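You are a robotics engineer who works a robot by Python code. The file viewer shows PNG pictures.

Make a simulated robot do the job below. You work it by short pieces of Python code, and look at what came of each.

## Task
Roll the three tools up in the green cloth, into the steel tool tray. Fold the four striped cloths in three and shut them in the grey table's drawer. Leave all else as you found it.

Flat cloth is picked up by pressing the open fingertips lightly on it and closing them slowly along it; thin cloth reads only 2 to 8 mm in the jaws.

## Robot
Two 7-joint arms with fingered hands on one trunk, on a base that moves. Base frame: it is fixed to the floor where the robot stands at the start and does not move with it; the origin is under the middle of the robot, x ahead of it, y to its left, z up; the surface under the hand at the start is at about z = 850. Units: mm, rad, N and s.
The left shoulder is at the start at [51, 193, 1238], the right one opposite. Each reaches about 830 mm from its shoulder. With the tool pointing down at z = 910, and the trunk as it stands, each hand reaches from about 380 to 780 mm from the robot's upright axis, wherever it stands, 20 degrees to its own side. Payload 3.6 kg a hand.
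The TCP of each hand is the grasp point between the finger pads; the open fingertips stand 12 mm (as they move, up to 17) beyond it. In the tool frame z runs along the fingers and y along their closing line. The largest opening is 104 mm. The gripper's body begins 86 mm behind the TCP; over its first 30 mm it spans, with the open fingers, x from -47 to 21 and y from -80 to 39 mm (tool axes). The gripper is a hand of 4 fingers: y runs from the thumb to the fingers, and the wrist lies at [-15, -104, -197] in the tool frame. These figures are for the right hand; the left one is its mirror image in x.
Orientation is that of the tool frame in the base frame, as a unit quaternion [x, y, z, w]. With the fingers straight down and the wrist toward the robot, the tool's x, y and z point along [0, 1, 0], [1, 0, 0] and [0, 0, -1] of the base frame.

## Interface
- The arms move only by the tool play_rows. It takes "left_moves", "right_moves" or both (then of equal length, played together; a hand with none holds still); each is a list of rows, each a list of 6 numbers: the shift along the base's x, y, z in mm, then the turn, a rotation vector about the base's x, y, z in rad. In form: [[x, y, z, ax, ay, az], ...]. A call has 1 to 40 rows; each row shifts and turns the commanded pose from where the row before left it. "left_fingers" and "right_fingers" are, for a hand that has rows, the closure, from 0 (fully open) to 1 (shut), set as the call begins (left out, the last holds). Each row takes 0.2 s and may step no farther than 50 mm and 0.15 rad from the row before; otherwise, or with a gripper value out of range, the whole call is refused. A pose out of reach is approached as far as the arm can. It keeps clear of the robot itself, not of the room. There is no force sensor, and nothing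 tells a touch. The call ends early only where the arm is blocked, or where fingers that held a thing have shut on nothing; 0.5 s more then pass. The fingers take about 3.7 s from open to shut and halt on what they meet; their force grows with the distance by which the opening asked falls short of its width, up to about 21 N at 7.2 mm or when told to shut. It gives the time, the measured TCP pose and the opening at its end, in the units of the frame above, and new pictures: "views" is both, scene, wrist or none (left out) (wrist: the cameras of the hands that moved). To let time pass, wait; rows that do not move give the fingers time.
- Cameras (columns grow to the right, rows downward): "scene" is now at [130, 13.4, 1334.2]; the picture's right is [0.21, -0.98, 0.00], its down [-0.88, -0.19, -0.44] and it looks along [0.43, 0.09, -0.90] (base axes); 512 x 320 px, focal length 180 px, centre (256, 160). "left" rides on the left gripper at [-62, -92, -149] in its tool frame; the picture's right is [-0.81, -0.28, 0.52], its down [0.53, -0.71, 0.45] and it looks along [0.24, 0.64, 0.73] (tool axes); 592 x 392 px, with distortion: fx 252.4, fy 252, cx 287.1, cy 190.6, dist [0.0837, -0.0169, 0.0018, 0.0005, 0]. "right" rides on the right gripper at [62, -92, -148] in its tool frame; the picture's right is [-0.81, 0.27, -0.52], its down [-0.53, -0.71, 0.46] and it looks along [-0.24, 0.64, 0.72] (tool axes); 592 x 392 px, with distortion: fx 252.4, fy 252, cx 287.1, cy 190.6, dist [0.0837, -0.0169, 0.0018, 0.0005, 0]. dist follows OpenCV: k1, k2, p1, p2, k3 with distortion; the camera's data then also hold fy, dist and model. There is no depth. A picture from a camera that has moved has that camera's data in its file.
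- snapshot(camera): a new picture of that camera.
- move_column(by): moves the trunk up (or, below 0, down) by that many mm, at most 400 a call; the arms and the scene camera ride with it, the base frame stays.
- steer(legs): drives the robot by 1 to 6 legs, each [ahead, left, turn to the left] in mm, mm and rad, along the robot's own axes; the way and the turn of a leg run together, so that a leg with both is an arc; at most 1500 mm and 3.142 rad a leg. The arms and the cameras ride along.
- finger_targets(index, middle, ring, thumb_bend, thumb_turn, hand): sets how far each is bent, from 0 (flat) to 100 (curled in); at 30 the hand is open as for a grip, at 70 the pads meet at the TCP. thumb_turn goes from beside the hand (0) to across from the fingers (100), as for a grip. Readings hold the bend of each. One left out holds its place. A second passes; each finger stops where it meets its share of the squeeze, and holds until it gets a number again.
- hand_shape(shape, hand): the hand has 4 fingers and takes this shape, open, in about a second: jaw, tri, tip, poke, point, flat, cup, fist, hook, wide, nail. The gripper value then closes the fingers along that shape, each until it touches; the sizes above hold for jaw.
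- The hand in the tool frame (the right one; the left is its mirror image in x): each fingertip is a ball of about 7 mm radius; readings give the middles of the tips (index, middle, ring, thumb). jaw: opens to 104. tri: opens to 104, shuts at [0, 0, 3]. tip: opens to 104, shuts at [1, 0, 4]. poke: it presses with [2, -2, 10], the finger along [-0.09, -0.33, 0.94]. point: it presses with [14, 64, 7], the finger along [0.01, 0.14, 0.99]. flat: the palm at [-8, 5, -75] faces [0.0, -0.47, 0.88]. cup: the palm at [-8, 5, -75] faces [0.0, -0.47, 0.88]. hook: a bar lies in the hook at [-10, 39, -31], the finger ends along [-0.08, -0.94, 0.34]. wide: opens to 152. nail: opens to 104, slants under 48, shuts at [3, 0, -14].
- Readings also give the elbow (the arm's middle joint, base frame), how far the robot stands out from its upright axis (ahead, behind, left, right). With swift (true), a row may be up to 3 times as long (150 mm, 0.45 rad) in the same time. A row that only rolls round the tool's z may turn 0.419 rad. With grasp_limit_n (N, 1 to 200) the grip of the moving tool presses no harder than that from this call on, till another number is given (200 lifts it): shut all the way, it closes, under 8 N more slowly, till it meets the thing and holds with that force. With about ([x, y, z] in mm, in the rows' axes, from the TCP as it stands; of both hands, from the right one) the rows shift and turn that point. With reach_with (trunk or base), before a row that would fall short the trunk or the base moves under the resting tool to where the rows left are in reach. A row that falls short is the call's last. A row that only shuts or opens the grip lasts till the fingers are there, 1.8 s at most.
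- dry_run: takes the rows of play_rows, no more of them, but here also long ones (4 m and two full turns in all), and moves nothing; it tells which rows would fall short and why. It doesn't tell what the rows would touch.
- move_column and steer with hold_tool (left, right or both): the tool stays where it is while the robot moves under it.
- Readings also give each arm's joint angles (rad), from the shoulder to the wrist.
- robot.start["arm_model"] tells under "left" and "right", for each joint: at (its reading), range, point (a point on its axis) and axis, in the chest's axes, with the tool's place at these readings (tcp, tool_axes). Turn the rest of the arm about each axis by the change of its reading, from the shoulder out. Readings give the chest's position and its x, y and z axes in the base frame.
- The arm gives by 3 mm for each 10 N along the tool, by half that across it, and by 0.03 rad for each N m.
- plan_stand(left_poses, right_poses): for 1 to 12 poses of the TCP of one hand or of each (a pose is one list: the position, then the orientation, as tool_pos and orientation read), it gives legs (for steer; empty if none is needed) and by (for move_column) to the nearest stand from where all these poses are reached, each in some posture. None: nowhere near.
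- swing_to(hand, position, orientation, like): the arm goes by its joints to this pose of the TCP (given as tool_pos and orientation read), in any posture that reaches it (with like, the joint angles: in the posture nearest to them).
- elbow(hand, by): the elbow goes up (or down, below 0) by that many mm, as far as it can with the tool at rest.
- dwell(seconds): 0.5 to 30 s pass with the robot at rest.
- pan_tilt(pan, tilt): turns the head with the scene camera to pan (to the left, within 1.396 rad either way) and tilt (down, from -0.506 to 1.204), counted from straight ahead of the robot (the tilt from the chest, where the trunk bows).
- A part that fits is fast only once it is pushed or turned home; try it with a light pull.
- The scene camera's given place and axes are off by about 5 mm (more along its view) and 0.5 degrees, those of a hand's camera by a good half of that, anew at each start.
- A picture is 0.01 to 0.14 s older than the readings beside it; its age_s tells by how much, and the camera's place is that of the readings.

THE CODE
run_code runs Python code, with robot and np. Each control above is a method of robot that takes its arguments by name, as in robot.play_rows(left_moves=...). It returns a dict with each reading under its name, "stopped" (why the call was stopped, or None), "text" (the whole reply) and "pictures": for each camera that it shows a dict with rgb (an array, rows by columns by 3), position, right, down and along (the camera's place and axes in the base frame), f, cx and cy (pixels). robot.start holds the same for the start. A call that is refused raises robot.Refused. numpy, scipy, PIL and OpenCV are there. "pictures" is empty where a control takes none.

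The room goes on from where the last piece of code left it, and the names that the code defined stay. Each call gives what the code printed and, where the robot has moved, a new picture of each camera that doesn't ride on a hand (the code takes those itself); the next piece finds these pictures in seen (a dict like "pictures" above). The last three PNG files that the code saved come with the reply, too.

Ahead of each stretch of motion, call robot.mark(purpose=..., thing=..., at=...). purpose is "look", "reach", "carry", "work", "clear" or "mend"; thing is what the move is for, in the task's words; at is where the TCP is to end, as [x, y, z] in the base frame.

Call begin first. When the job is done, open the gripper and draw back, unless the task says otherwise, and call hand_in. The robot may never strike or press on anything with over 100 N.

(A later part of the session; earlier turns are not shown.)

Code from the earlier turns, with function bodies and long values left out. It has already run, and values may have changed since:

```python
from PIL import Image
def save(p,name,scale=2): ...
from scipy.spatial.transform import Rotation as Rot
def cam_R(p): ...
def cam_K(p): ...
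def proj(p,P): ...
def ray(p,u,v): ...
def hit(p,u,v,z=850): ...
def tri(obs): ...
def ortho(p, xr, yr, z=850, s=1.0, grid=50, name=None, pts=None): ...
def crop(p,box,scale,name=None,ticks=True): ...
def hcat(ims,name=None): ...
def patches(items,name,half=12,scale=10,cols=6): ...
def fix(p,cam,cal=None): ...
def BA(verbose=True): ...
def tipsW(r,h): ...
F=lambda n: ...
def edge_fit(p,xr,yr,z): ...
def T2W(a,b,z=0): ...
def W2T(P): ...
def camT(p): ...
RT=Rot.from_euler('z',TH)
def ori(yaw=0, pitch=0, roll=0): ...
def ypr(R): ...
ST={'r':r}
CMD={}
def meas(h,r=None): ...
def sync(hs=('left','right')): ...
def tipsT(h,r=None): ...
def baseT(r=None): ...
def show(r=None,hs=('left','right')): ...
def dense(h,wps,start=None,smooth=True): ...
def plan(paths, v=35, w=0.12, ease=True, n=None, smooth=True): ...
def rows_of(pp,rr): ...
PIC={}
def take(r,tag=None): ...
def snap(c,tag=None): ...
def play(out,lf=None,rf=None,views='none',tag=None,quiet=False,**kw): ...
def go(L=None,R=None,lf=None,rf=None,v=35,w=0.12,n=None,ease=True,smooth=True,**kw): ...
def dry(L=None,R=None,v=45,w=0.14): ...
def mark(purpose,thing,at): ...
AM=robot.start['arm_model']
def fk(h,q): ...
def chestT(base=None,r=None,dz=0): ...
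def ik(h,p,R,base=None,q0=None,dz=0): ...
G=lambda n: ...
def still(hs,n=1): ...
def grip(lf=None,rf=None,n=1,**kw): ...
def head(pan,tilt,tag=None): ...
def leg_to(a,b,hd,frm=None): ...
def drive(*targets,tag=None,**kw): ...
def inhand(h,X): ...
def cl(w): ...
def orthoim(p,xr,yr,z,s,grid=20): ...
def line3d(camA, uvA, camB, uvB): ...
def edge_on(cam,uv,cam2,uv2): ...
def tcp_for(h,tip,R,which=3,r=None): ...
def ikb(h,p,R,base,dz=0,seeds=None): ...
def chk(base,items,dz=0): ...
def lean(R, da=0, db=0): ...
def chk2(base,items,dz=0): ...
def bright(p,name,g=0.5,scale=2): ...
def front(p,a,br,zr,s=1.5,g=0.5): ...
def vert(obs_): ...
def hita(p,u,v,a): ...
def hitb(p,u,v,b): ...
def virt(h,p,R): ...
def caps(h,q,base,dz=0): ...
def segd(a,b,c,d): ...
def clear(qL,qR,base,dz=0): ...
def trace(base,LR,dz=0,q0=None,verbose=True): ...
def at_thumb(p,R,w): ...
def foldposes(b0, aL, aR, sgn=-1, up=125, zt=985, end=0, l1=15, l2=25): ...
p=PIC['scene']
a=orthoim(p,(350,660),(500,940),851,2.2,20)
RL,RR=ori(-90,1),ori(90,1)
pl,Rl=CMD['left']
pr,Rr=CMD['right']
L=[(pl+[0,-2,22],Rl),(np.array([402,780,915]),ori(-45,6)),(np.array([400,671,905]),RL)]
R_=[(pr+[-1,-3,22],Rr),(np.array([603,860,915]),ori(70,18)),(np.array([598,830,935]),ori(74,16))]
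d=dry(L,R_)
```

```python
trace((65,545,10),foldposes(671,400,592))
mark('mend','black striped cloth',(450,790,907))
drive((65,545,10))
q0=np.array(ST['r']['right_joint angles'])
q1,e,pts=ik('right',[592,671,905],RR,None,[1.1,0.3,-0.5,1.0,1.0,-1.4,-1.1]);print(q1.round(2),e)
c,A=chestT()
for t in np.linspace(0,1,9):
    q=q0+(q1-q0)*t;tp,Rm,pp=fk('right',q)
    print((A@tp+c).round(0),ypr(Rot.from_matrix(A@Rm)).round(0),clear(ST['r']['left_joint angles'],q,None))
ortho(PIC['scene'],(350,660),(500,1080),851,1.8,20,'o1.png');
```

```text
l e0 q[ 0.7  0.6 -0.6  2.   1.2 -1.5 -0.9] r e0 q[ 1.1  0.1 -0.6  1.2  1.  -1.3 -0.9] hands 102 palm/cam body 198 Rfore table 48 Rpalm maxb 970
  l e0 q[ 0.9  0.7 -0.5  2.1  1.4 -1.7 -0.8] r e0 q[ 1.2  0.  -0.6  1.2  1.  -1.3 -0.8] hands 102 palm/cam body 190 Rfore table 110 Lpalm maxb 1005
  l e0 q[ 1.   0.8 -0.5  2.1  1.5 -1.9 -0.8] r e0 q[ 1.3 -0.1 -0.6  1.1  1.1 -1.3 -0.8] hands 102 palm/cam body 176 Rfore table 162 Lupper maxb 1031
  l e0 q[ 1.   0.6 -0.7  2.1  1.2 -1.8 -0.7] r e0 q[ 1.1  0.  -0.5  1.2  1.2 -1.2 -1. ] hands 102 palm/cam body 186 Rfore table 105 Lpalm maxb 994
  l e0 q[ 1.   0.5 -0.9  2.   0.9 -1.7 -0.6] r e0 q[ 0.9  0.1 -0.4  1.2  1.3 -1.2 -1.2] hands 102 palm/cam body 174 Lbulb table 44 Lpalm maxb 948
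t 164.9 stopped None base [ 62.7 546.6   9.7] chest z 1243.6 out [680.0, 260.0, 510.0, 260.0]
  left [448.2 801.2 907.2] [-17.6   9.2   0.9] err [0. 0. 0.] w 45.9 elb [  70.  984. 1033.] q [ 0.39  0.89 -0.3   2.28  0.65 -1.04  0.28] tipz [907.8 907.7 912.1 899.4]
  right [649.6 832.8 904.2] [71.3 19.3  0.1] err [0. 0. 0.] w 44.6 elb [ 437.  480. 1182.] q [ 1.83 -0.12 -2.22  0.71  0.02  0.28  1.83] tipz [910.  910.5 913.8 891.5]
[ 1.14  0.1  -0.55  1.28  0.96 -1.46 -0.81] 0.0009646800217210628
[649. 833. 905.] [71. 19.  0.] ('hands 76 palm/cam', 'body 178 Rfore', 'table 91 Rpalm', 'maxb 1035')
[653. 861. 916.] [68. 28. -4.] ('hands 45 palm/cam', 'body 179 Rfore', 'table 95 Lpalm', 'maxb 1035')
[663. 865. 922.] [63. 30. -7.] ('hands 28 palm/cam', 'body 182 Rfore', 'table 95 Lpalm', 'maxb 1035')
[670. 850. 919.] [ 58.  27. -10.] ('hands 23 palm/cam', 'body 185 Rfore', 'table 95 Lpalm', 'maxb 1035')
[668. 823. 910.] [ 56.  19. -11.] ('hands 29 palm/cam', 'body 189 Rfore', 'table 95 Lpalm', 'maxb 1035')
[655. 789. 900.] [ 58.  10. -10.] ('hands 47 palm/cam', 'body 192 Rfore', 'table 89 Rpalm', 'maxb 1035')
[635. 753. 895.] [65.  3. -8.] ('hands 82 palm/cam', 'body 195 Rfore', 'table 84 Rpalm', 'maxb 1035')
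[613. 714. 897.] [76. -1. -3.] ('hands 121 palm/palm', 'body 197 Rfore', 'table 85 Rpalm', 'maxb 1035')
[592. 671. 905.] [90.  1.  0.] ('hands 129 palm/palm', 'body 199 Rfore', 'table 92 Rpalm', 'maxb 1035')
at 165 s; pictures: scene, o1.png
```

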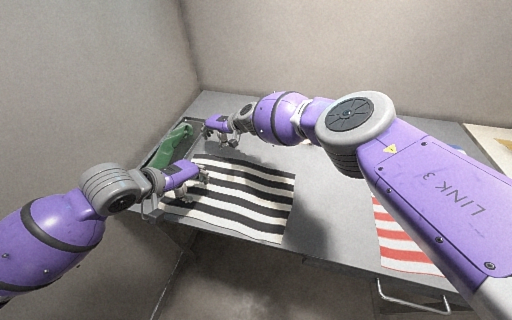

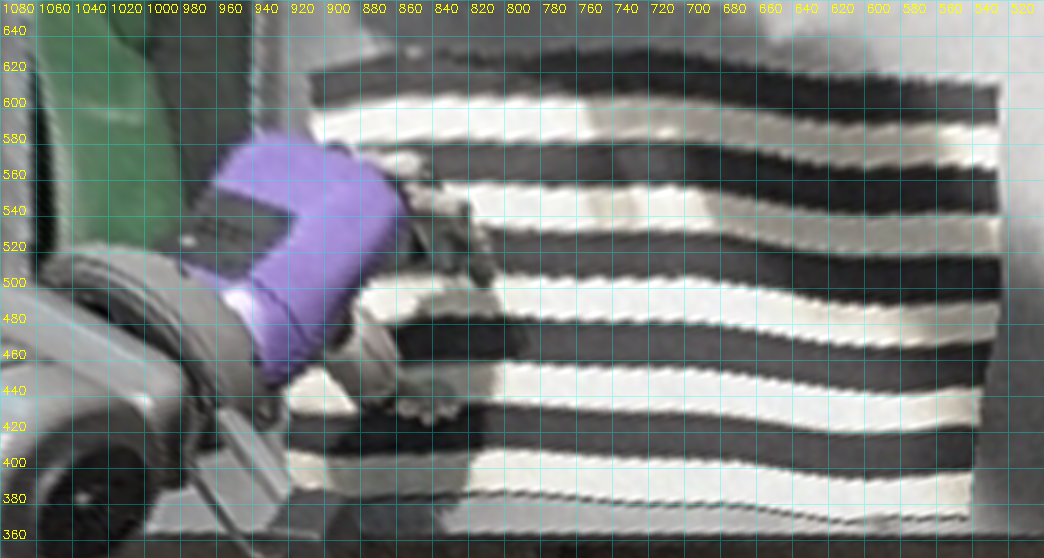

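```python
RL,RR=ori(-93,1),ori(87,1)
mark('reach','black striped cloth',(398,668,861))
L=[(np.array([398,668,895]),RL)]
d=dry(L,None)
go(L,None,lf=cl(46),w=0.14)
q1,e,pts=ik('right',[589,653,905],RR,None,[1.1,0.3,-0.5,1.2,1.0,-1.4,-0.9])
def swing(h,p,R,like=None):
    kw=dict(hand=h,position=[float(x) for x in T2W(*p)],orientation=[float(x) for x in (RT*R).as_quat()])
    if like is not None: kw['like']=[float(x) for x in like]
    r=robot.swing_to(**kw);ST['r']=r;sync([h]);show(r,[h]);return r
mark('reach','black striped cloth',(589,653,861))
swing('right',(589,653,905),RR,q1)
for c in ['scene','left','right']: snap(c)
hcat([orthoim(PIC[c],(350,660),(500,800),851,1.5,20) for c in ['scene','left','right']],'o1.png');
```

```text
every row is in reach
left fingertips at the last pose, as now bent (base frame): [[468.0, 583.0, 892.0], [485.0, 580.0, 892.0], [500.0, 576.0, 895.0], [485.0, 642.0, 892.0]]
t 167.8 stopped None base [ 62.9 546.3   9.7] chest z 1243.6 out [680.0, 260.0, 450.0, 260.0]
  left [398.  668.3 895.4] [-93.1   1.   -0.1] err [-0.   0.3  0.4] w 45.9 elb [ 199.  954. 1034.] q [ 0.94  0.7  -0.82  2.02  1.4  -1.39 -0.84] tipz [891.8 891.4 895.4 891.9]
t 171.0 stopped None base [ 62.9 546.3   9.7] chest z 1243.8 out [590.0, 260.0, 450.0, 300.0]
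  right [588.8 652.4 905.4] [87.1  1.2 -0. ] err [0. 0. 0.] w 44.6 elb [ 380.  371. 1023.] q [ 1.11  0.17 -0.56  1.38  0.98 -1.44 -0.74] tipz [901.5 902.1 905.5 902.4]
at 171 s; pictures: scene, o1.png
```

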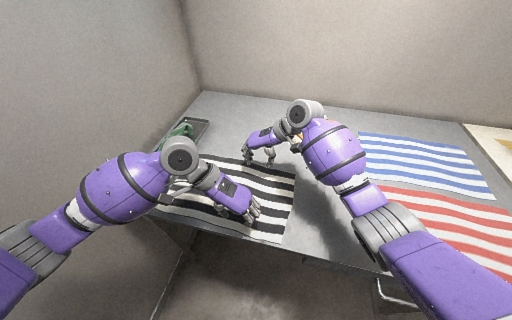

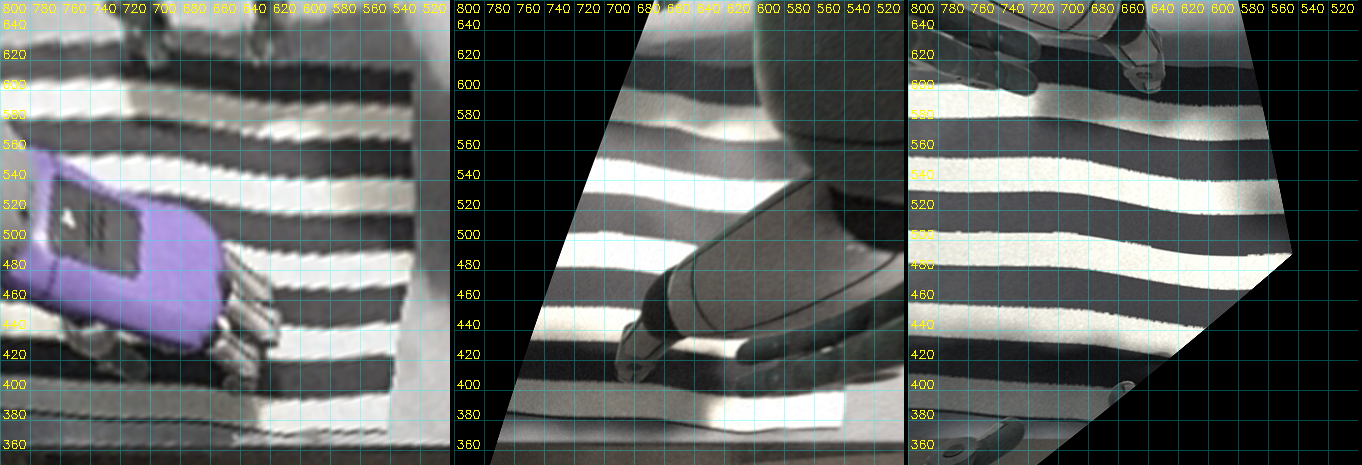

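```python
P=lambda *x:np.array(x,float)
mark('reach','black striped cloth',(398,668,861))
go([(P(398,668,861),RL)],[(P(589,653,861),RR)],v=18)
mark('work','black striped cloth',(400,795,985))
grip(1,1,n=1)
RL0,RR0=ori(-90,1),ori(90,1)
L=[(P(398,680,885),RL),(P(400,740,940),lean(RL0,0,-8)),(P(402,792,985),lean(RL0,0,-15))]
R_=[(P(590,667,885),RR),(P(594,734,940),lean(RR0,0,-8)),(P(597,790,985),lean(RR0,0,-15))]
d=dry(L,R_)
go(L,R_,v=25,views='both')
save(PIC['scene'],'a_scene.png'); save(PIC['left'],'a_left.png'); save(PIC['right'],'a_right.png')
```

```text
t 172.4 stopped None base [ 62.9 546.3   9.7] chest z 1243.8 out [590.0, 260.0, 450.0, 310.0]
  left [397.4 668.2 862.8] [-93.    0.9   0.1] err [-0.6  0.2  1.8] w 46.2 elb [ 190.  950. 1025.] q [ 0.89  0.69 -0.84  1.96  1.36 -1.33 -0.91] tipz [859.1 858.8 862.8 859.4]
  right [589.4 653.7 863. ] [87.   1.  -0.1] err [0.4 0.7 2. ] w 45.2 elb [ 375.  366. 1019.] q [ 1.09  0.18 -0.64  1.29  1.01 -1.32 -0.8 ] tipz [859.  859.7 863.1 858.9]
t 175.0 stopped None base [ 62.9 546.4   9.7] chest z 1243.5 out [580.0, 260.0, 450.0, 310.0]
  left [397.9 667.9 863.3] [-93.1   1.    0.2] err [-0.1 -0.1  2.3] w 0.0 elb [ 190.  950. 1025.] q [ 0.89  0.69 -0.84  1.96  1.36 -1.33 -0.91] tipz [859.2 860.  862.6 859.1]
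  right [589.3 653.8 862.5] [87.   1.  -0.1] err [0.3 0.8 1.5] w 0.0 elb [ 375.  366. 1018.] q [ 1.09  0.18 -0.64  1.29  1.01 -1.32 -0.8 ] tipz [859.  859.5 862.  859.1]
every row is in reach
left fingertips at the last pose, as now bent (base frame): [[493.0, 735.0, 981.0], [510.0, 732.0, 981.0], [526.0, 732.0, 985.0], [502.0, 744.0, 983.0]]
right fingertips at the last pose, as now bent (base frame): [[687.0, 713.0, 982.0], [705.0, 709.0, 982.0], [721.0, 704.0, 985.0], [693.0, 701.0, 980.0]]
t 177.6 stopped None base [ 62.9 546.3   9.7] chest z 1244.0 out [610.0, 260.0, 510.0, 260.0]
  left [402.1 792.4 985.8] [-90.2 -13.9   0.1] err [0.1 0.4 0.8] w 0.0 elb [ 195. 1006. 1106.] q [ 1.14  0.92 -0.7   2.09  1.55 -1.66 -0.78] tipz [981.4 982.1 985.2 983.9]
  right [596.5 790.7 984.9] [89.9 15.8 -0. ] err [-0.5  0.7 -0.1] w 0.0 elb [ 413.  437. 1081.] q [ 1.35 -0.01 -0.71  1.1   1.21 -1.18 -0.75] tipz [982.  982.5 984.4 979.9]
at 178 s; pictures: scene, a_scene.png, a_left.png, a_right.png
```

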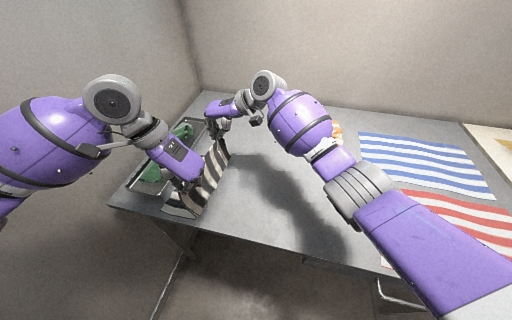

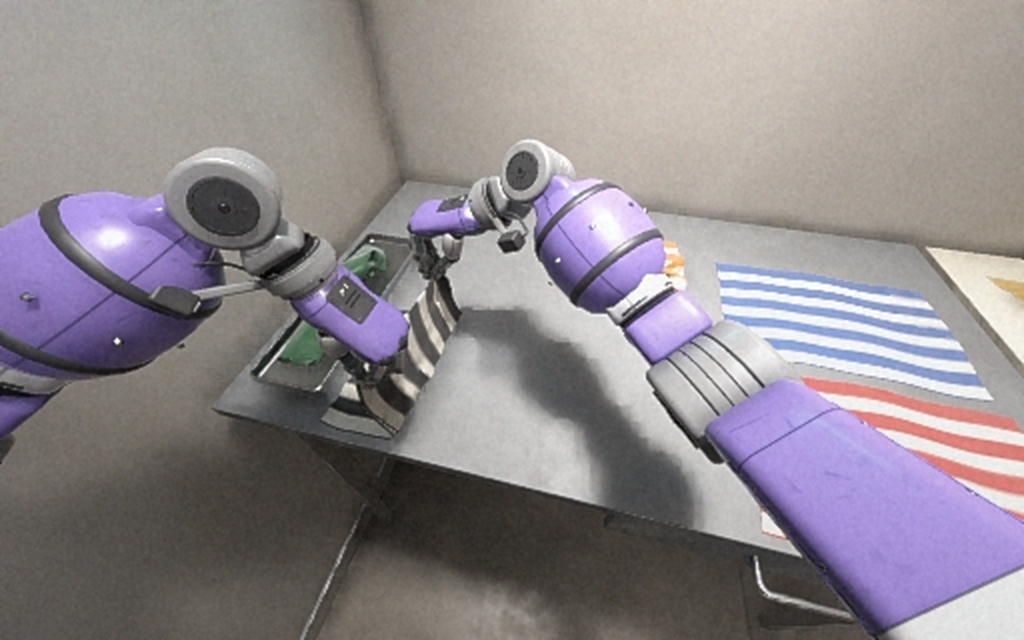

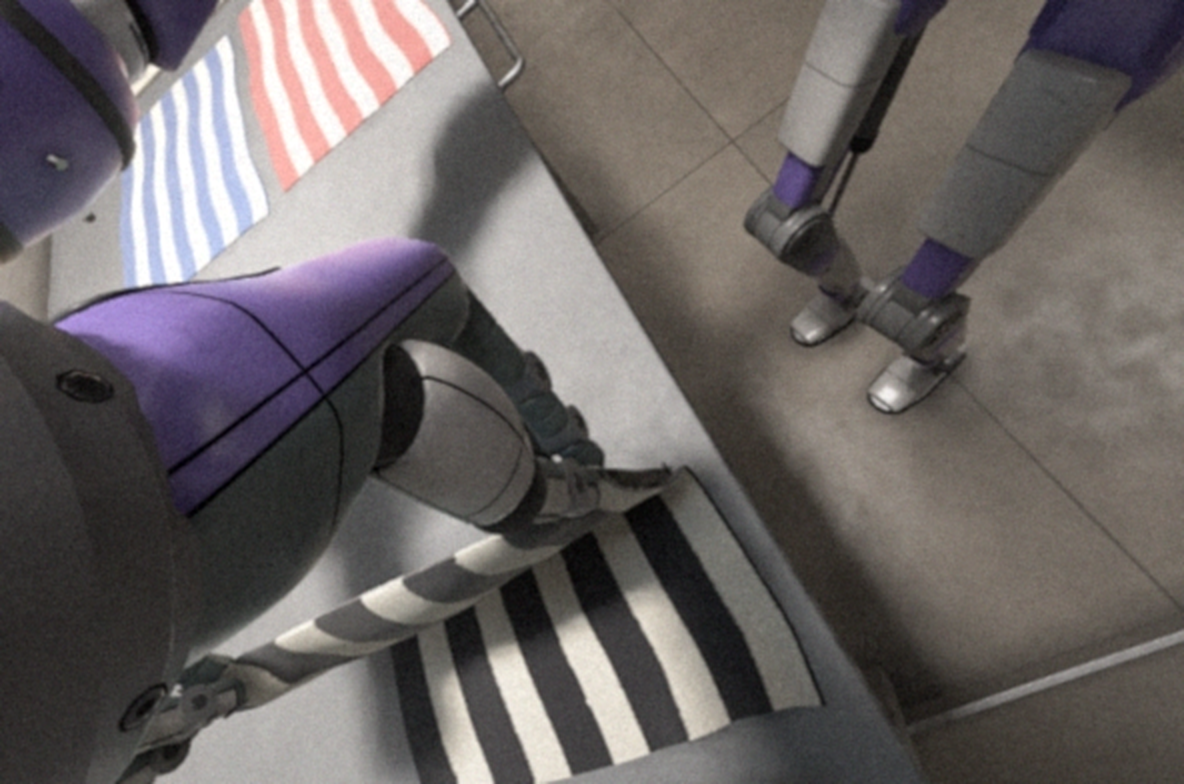

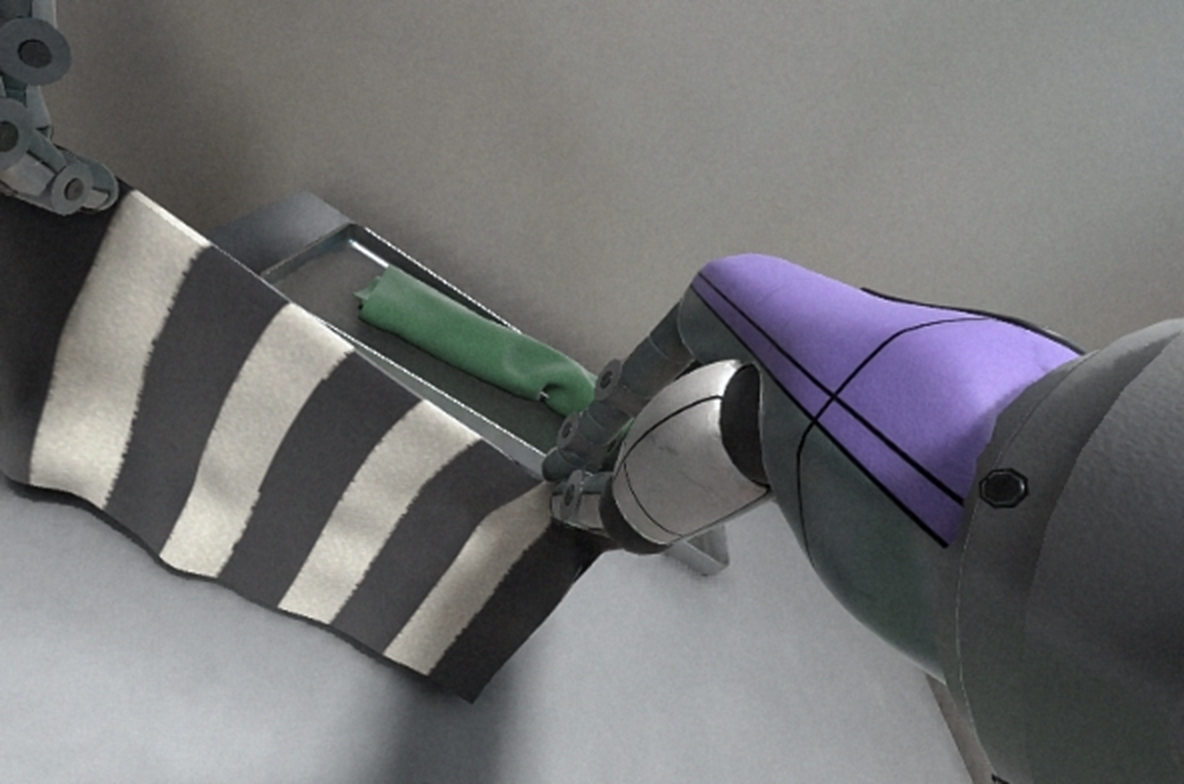

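```python
crop(PIC['scene'],(150,125,250,225),9,'c1.png')
print(tri([(PIC['right'],236,351),(PIC['scene'],230,157)]))
for u,v in [(236,351),(215,337),(165,312),(105,289),(50,253),(15,243)]:
    print([hitb(PIC['right'],u,v,b).round(0) for b in (780,790,800)])
print(hit(PIC['left'],411,353,851),hit(PIC['left'],343,233,851))
```

```text
(array([630.142, 767.436, 856.713]), [0.22260038627327053, 0.05033155159238011])
[array([642., 780., 828.]), array([651., 790., 805.]), array([660., 800., 782.])]
[array([613., 780., 836.]), array([620., 790., 814.]), array([626., 800., 792.])]
[array([558., 780., 841.]), array([560., 790., 819.]), array([562., 800., 798.])]
[array([504., 780., 837.]), array([502., 790., 815.]), array([499., 800., 794.])]
[array([457., 780., 857.]), array([451., 790., 837.]), array([445., 800., 816.])]
[array([434., 780., 851.]), array([426., 790., 830.]), array([417., 800., 809.])]
[385.761 904.527 851.   ] [385.004 780.323 851.   ]
at 178 s; pictures: c1.png
```

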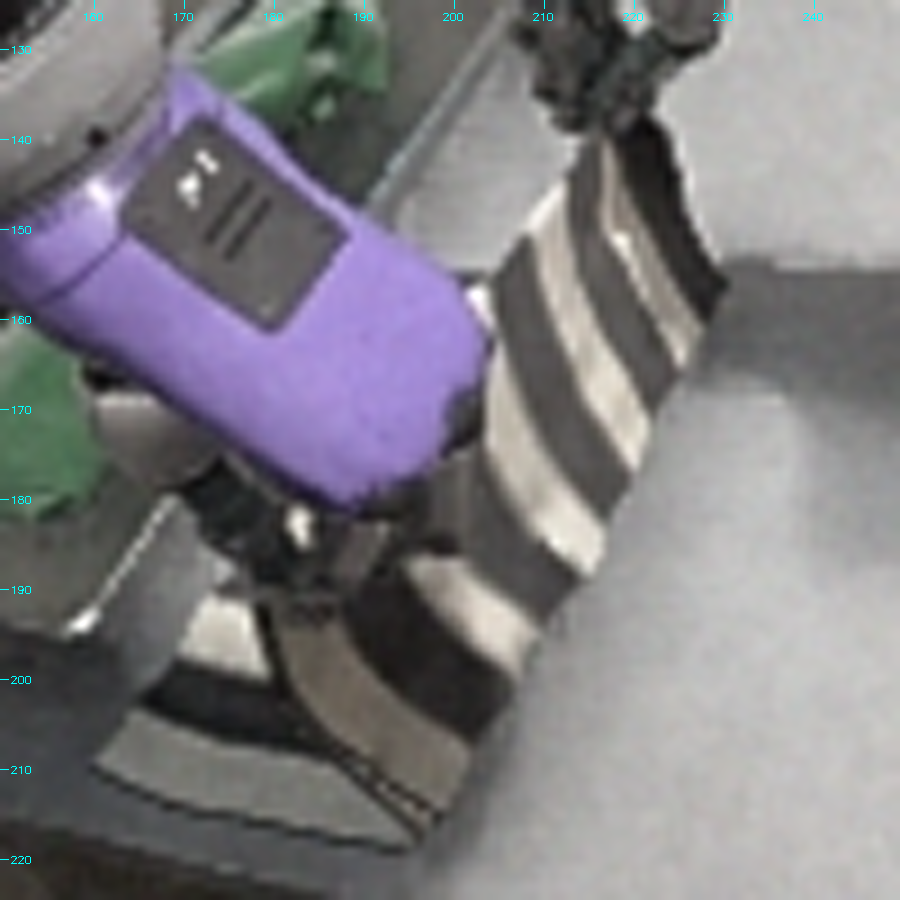

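```python
def pair(aL,aR,b,z,l,db=0): return (P(aL,b,z),lean(RL0,0,l)),(P(aR,b+db,z),lean(RR0,0,l))
def paths(ws): return [w[0] for w in ws],[w[1] for w in ws]
ws=[pair(402,597,776,983,-16),pair(402,597,755,970,-18),pair(403,598,705,922,-24),pair(404,599,670,884,-29),pair(404,599,657,867,-30)]
L,R_=paths(ws)
d=dry(L,R_)
assert 'every row is in reach' in d['text']
mark('work','black striped cloth',(404,657,867))
go(L,R_,v=22)
mark('clear','black striped cloth',(404,620,930))
grip(cl(24),cl(24),n=1,views='both')
save(PIC['scene'],'a_scene.png'); save(PIC['left'],'a_left.png'); save(PIC['right'],'a_right.png')
```

```text
every row is in reach
left fingertips at the last pose, as now bent (base frame): [[478.0, 601.0, 862.0], [495.0, 599.0, 863.0], [511.0, 598.0, 868.0], [486.0, 609.0, 868.0]]
right fingertips at the last pose, as now bent (base frame): [[672.0, 581.0, 865.0], [691.0, 577.0, 865.0], [706.0, 572.0, 867.0], [679.0, 570.0, 860.0]]
t 180.8 stopped None base [ 62.9 546.4   9.7] chest z 1244.0 out [590.0, 260.0, 370.0, 320.0]
  left [403.8 656.6 867.6] [-90.2 -29.1   0. ] err [-0.2 -0.4  0.6] w 0.0 elb [ 270.  894. 1035.] q [ 1.14  0.45 -1.15  1.98  0.97 -1.7  -0.46] tipz [862.8 863.9 867.3 868.8]
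  right [598.7 657.9 867.9] [89.6 31.   0.2] err [-0.3  0.9  0.9] w 0.0 elb [352. 344. 998.] q [ 0.97  0.23 -0.46  1.13  1.56 -1.14 -1.33] tipz [866.1 866.2 867.4 862. ]
t 182.1 stopped None base [ 62.9 546.4   9.7] chest z 1244.1 out [590.0, 260.0, 380.0, 320.0]
  left [403.2 657.2 869.6] [-90.3 -28.8  -0.1] err [-0.8  0.2  2.6] w 27.4 elb [ 270.  895. 1035.] q [ 1.14  0.46 -1.14  1.98  0.98 -1.7  -0.46] tipz [858.2 857.8 859.5 876.2]
  right [599.5 658.4 871. ] [89.7 31.2  0.1] err [0.5 1.4 4. ] w 25.4 elb [353. 344. 999.] q [ 0.97  0.23 -0.46  1.13  1.56 -1.14 -1.33] tipz [876.9 877.3 880.6 859.7]
at 182 s; pictures: scene, a_scene.png, a_left.png, a_right.png
```

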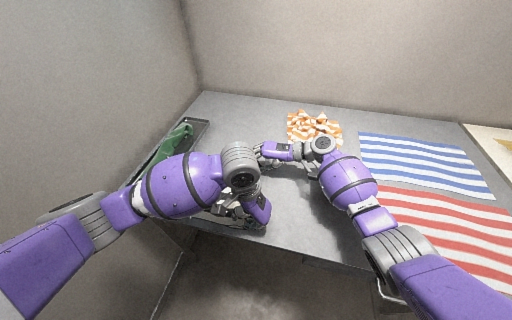

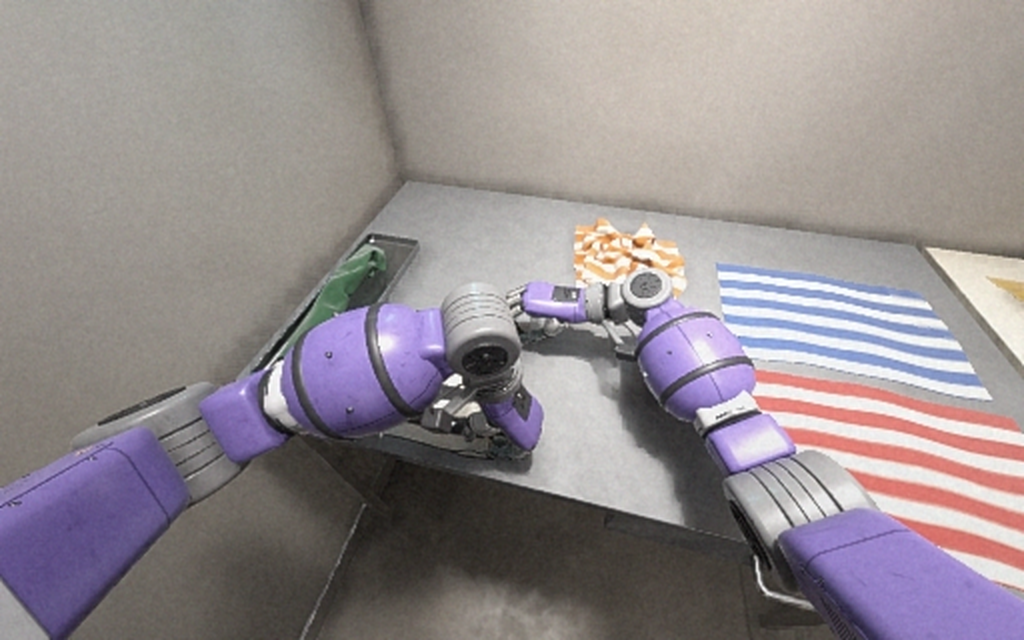

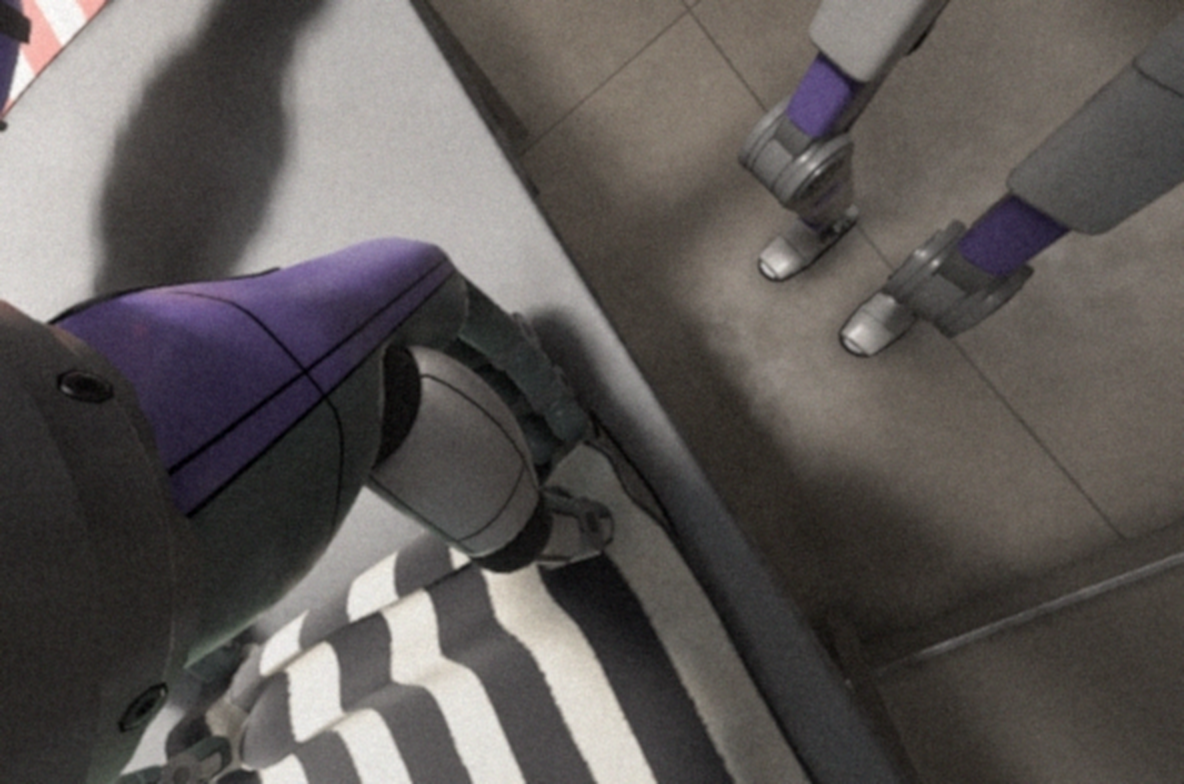

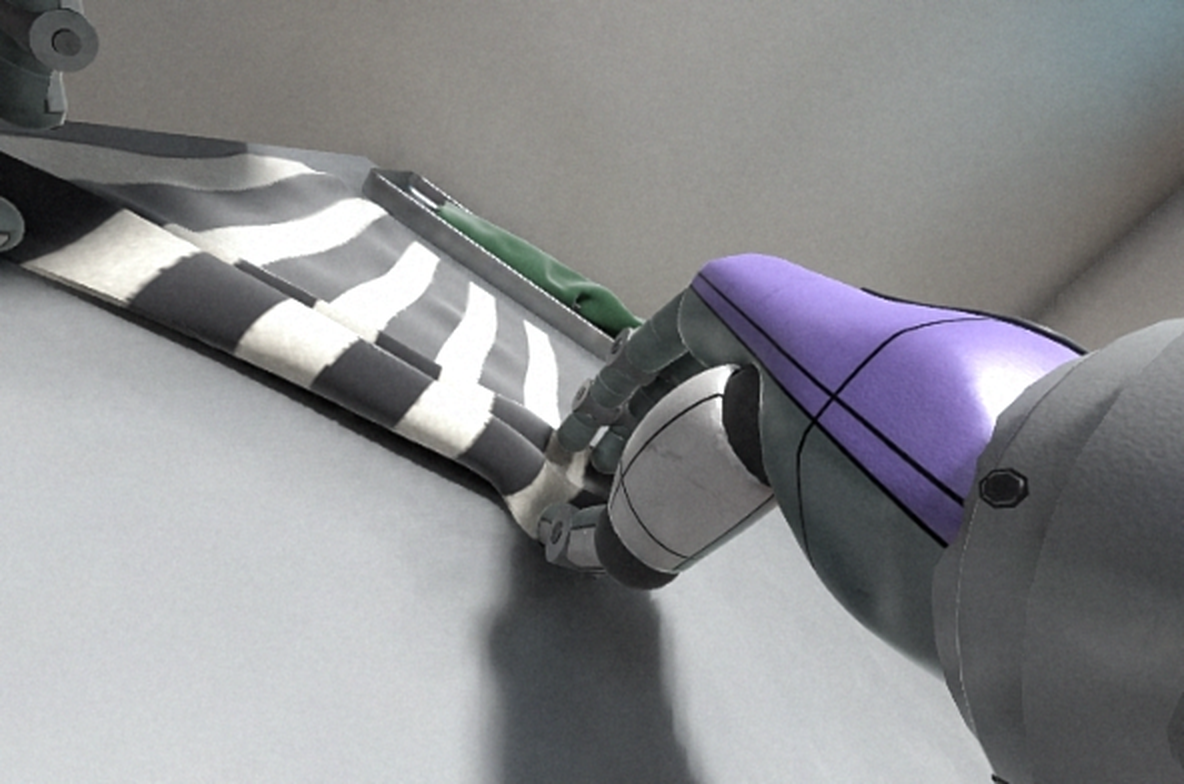

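```python
ws=[pair(404,599,640,887,-28),pair(404,604,627,920,0)]
L,R_=paths(ws)
mark('clear','black striped cloth',(404,627,920))
go(L,R_,lf=cl(46),rf=cl(46),v=22,views='both')
hcat([orthoim(PIC[c],(350,660),(580,940),853,1.4,20) for c in ['scene','right']],'o1.png');
save(PIC['right'],'a_right.png');save(PIC['left'],'a_left.png')
```

```text
t 184.2 stopped None base [ 62.9 546.3   9.7] chest z 1243.9 out [600.0, 260.0, 420.0, 340.0]
  left [404.3 627.1 920.6] [-90.1   0.9   0.3] err [0.3 0.1 0.6] w 45.9 elb [ 224.  930. 1027.] q [ 0.99  0.59 -0.84  2.07  1.32 -1.42 -0.65] tipz [917.1 916.6 921.  917.6]
  right [604.1 627.  920.4] [89.8  0.8 -0.2] err [0.1 0.  0.4] w 47.5 elb [ 402.  336. 1054.] q [ 1.23  0.3  -0.71  1.34  1.19 -1.38 -0.77] tipz [917.  917.2 921.  917.1]
at 184 s; pictures: scene, o1.png, a_right.png, a_left.png
```

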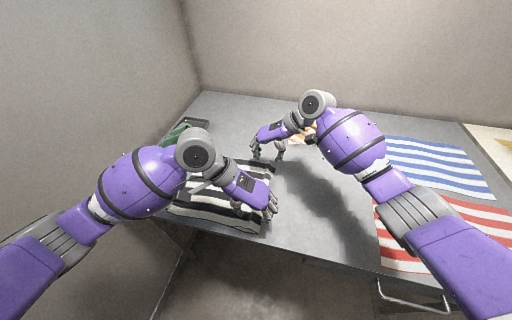

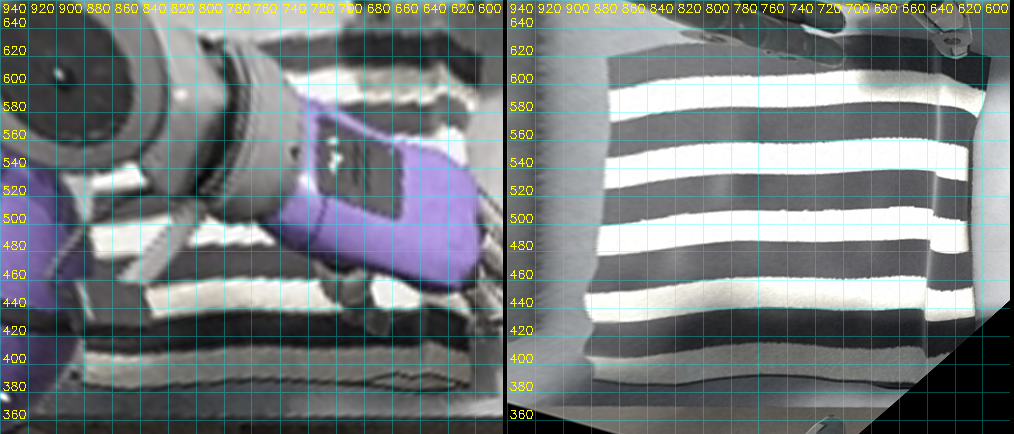

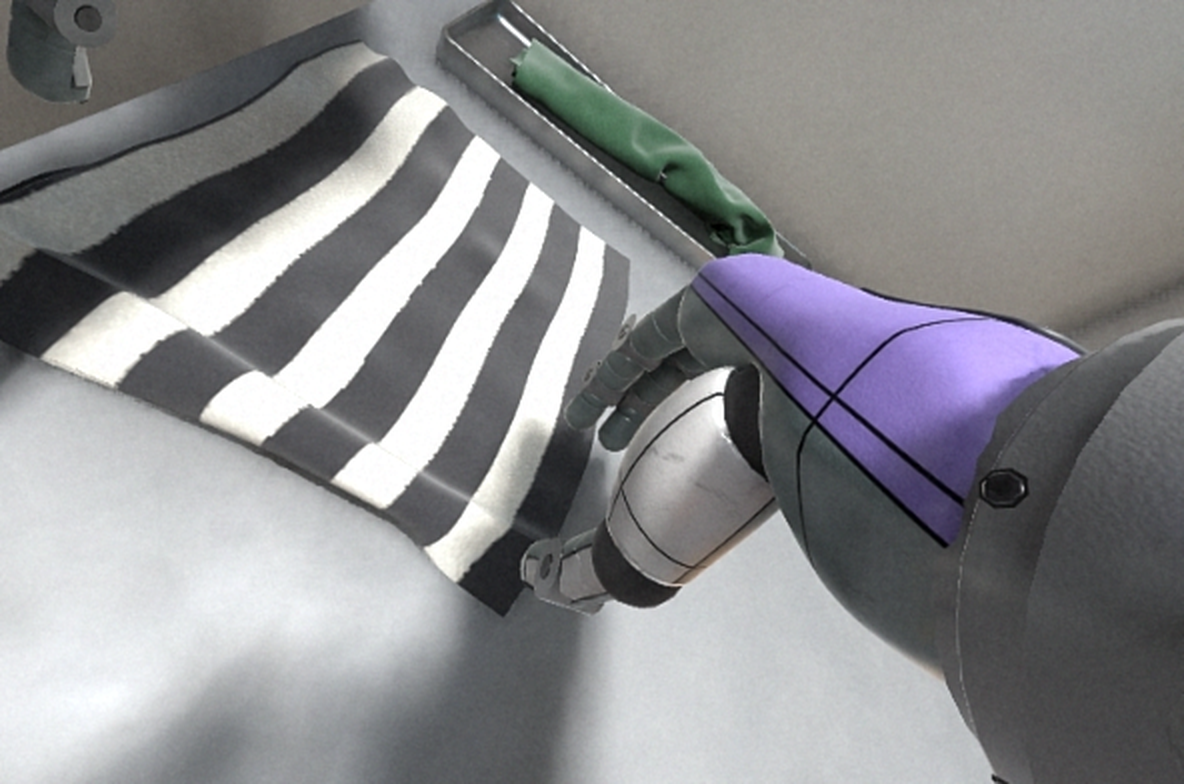

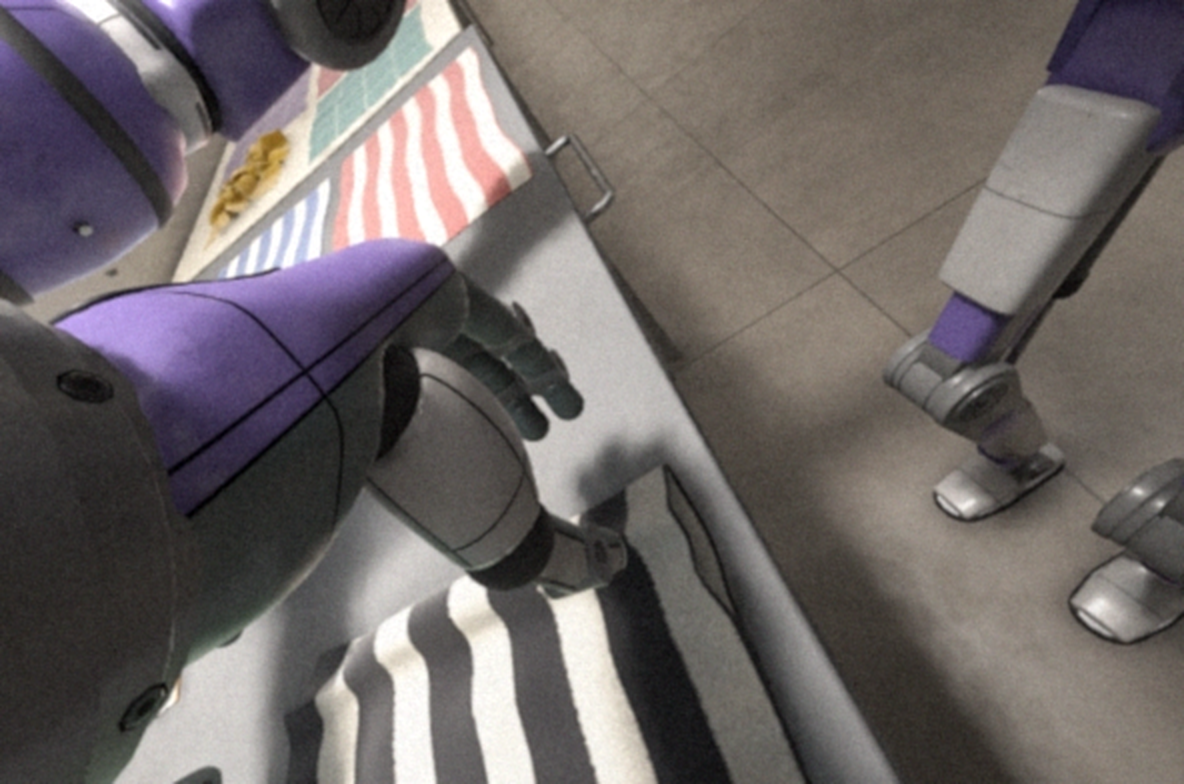

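```python
mark('reach','red striped cloth',(404,31,861))
drive((63,-50,9.7))
snap('left');snap('right')
hcat([orthoim(PIC[c],(350,680),(-200,320),851,1.25,20) for c in ['scene','right']],'o1.png');
save(PIC['scene'],'a_scene.png');save(PIC['left'],'a_left.png')
```

```text
t 189.7 stopped None base [ 71.2 -39.2  10.4] chest z 1243.9 out [600.0, 260.0, 420.0, 340.0]
  left [409.3  41.9 920.4] [-90.    0.8   0.2] err [0. 0. 0.] w 45.9 elb [ 229.  344. 1027.] q [ 0.99  0.6  -0.84  2.07  1.32 -1.42 -0.65] tipz [916.9 916.4 920.7 917.5]
  right [610.1  42.  919.9] [89.9  0.9 -0.2] err [0. 0. 0.] w 47.5 elb [ 409. -249. 1054.] q [ 1.23  0.3  -0.71  1.34  1.19 -1.38 -0.77] tipz [916.6 916.7 920.6 916.6]
at 190 s; pictures: scene, o1.png, a_scene.png, a_left.png
```

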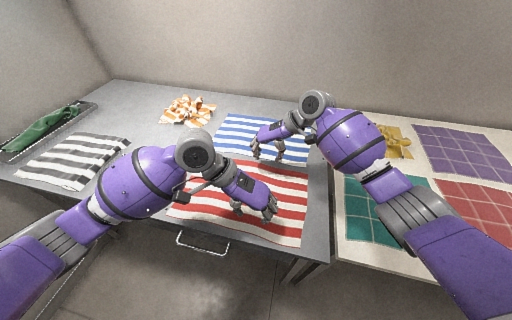

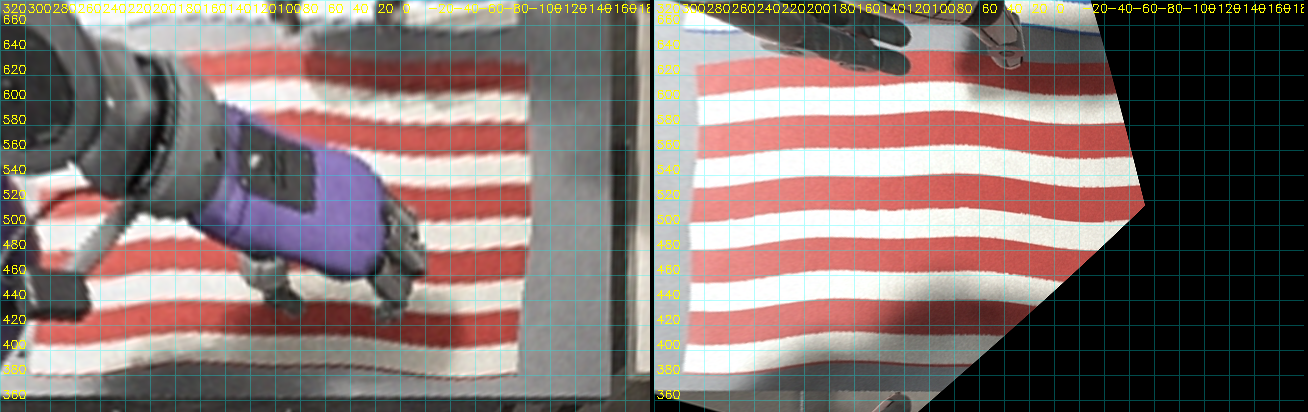

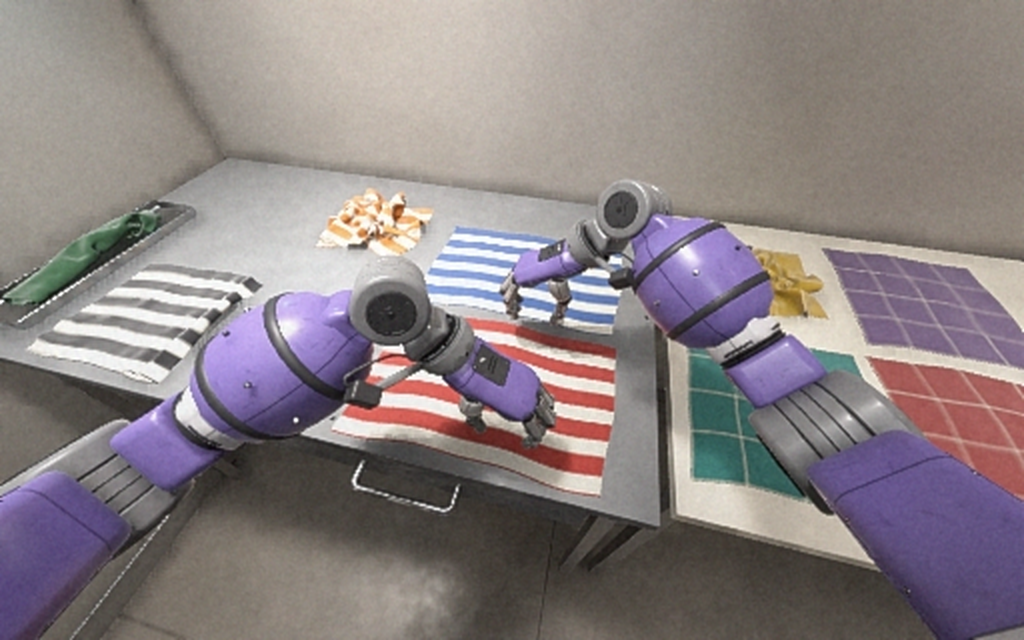

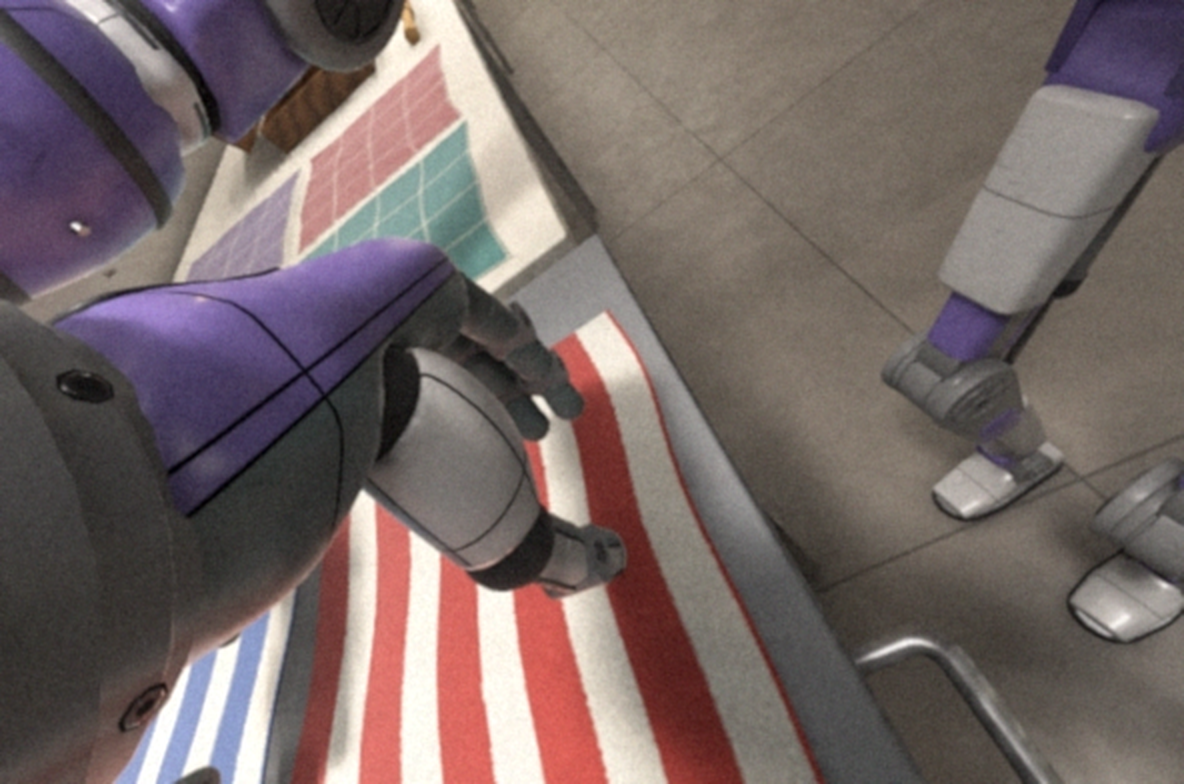

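```python
RL,RR=ori(-92,1),ori(88,1)
mark('reach','red striped cloth',(403,36,861))
go([(P(403,36,880),RL),(P(403,36,861),RL)],[(P(600,27,880),RR),(P(600,27,861),RR)],v=20,quiet=True)
mark('work','red striped cloth',(400,14,987))
grip(1,1,n=1)
L=[(P(402,36,890),RL),(P(400,26,945),lean(RL0,0,-8)),(P(398,14,987),lean(RL0,0,-15))]
R_=[(P(600,29,890),RR),(P(600,24,945),lean(RR0,0,-8)),(P(598,14,987),lean(RR0,0,-15))]
go(L,R_,v=25,views='both')
save(PIC['scene'],'a_scene.png'); save(PIC['left'],'a_left.png'); save(PIC['right'],'a_right.png')
```

```text
t 194.0 stopped None base [ 71.2 -39.2  10.4] chest z 1243.9 out [580.0, 260.0, 420.0, 350.0]
  left [403.5  35.3 862.9] [-92.1   0.9   0.3] err [ 0.5 -0.7  1.9] w 0.0 elb [ 212.  336. 1010.] q [ 0.91  0.58 -0.9   1.98  1.25 -1.33 -0.79] tipz [860.  858.8 863.  859.2]
  right [599.8  27.5 863.3] [88.3  0.9 -0.4] err [-0.2  0.5  2.3] w 0.0 elb [ 387. -263. 1029.] q [ 1.11  0.33 -0.72  1.34  1.16 -1.28 -0.82] tipz [858.2 859.7 864.6 859.7]
t 196.3 stopped None base [ 71.1 -39.2  10.4] chest z 1243.9 out [570.0, 260.0, 360.0, 380.0]
  left [398.   13.9 987.7] [-89.9 -14.    0.1] err [-0.  -0.1  0.7] w 0.0 elb [ 309.  300. 1066.] q [ 1.28  0.4  -0.97  2.14  1.28 -1.73 -0.27] tipz [984.6 983.4 987.9 987.3]
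  right [596.9  14.1 987.6] [89.7 15.9  0.1] err [-1.1  0.1  0.6] w 0.0 elb [ 391. -296. 1043.] q [ 1.13  0.43 -0.51  1.55  1.41 -1.38 -0.79] tipz [985.2 983.9 988.6 981.7]
at 197 s; pictures: scene, a_scene.png, a_left.png, a_right.png
```

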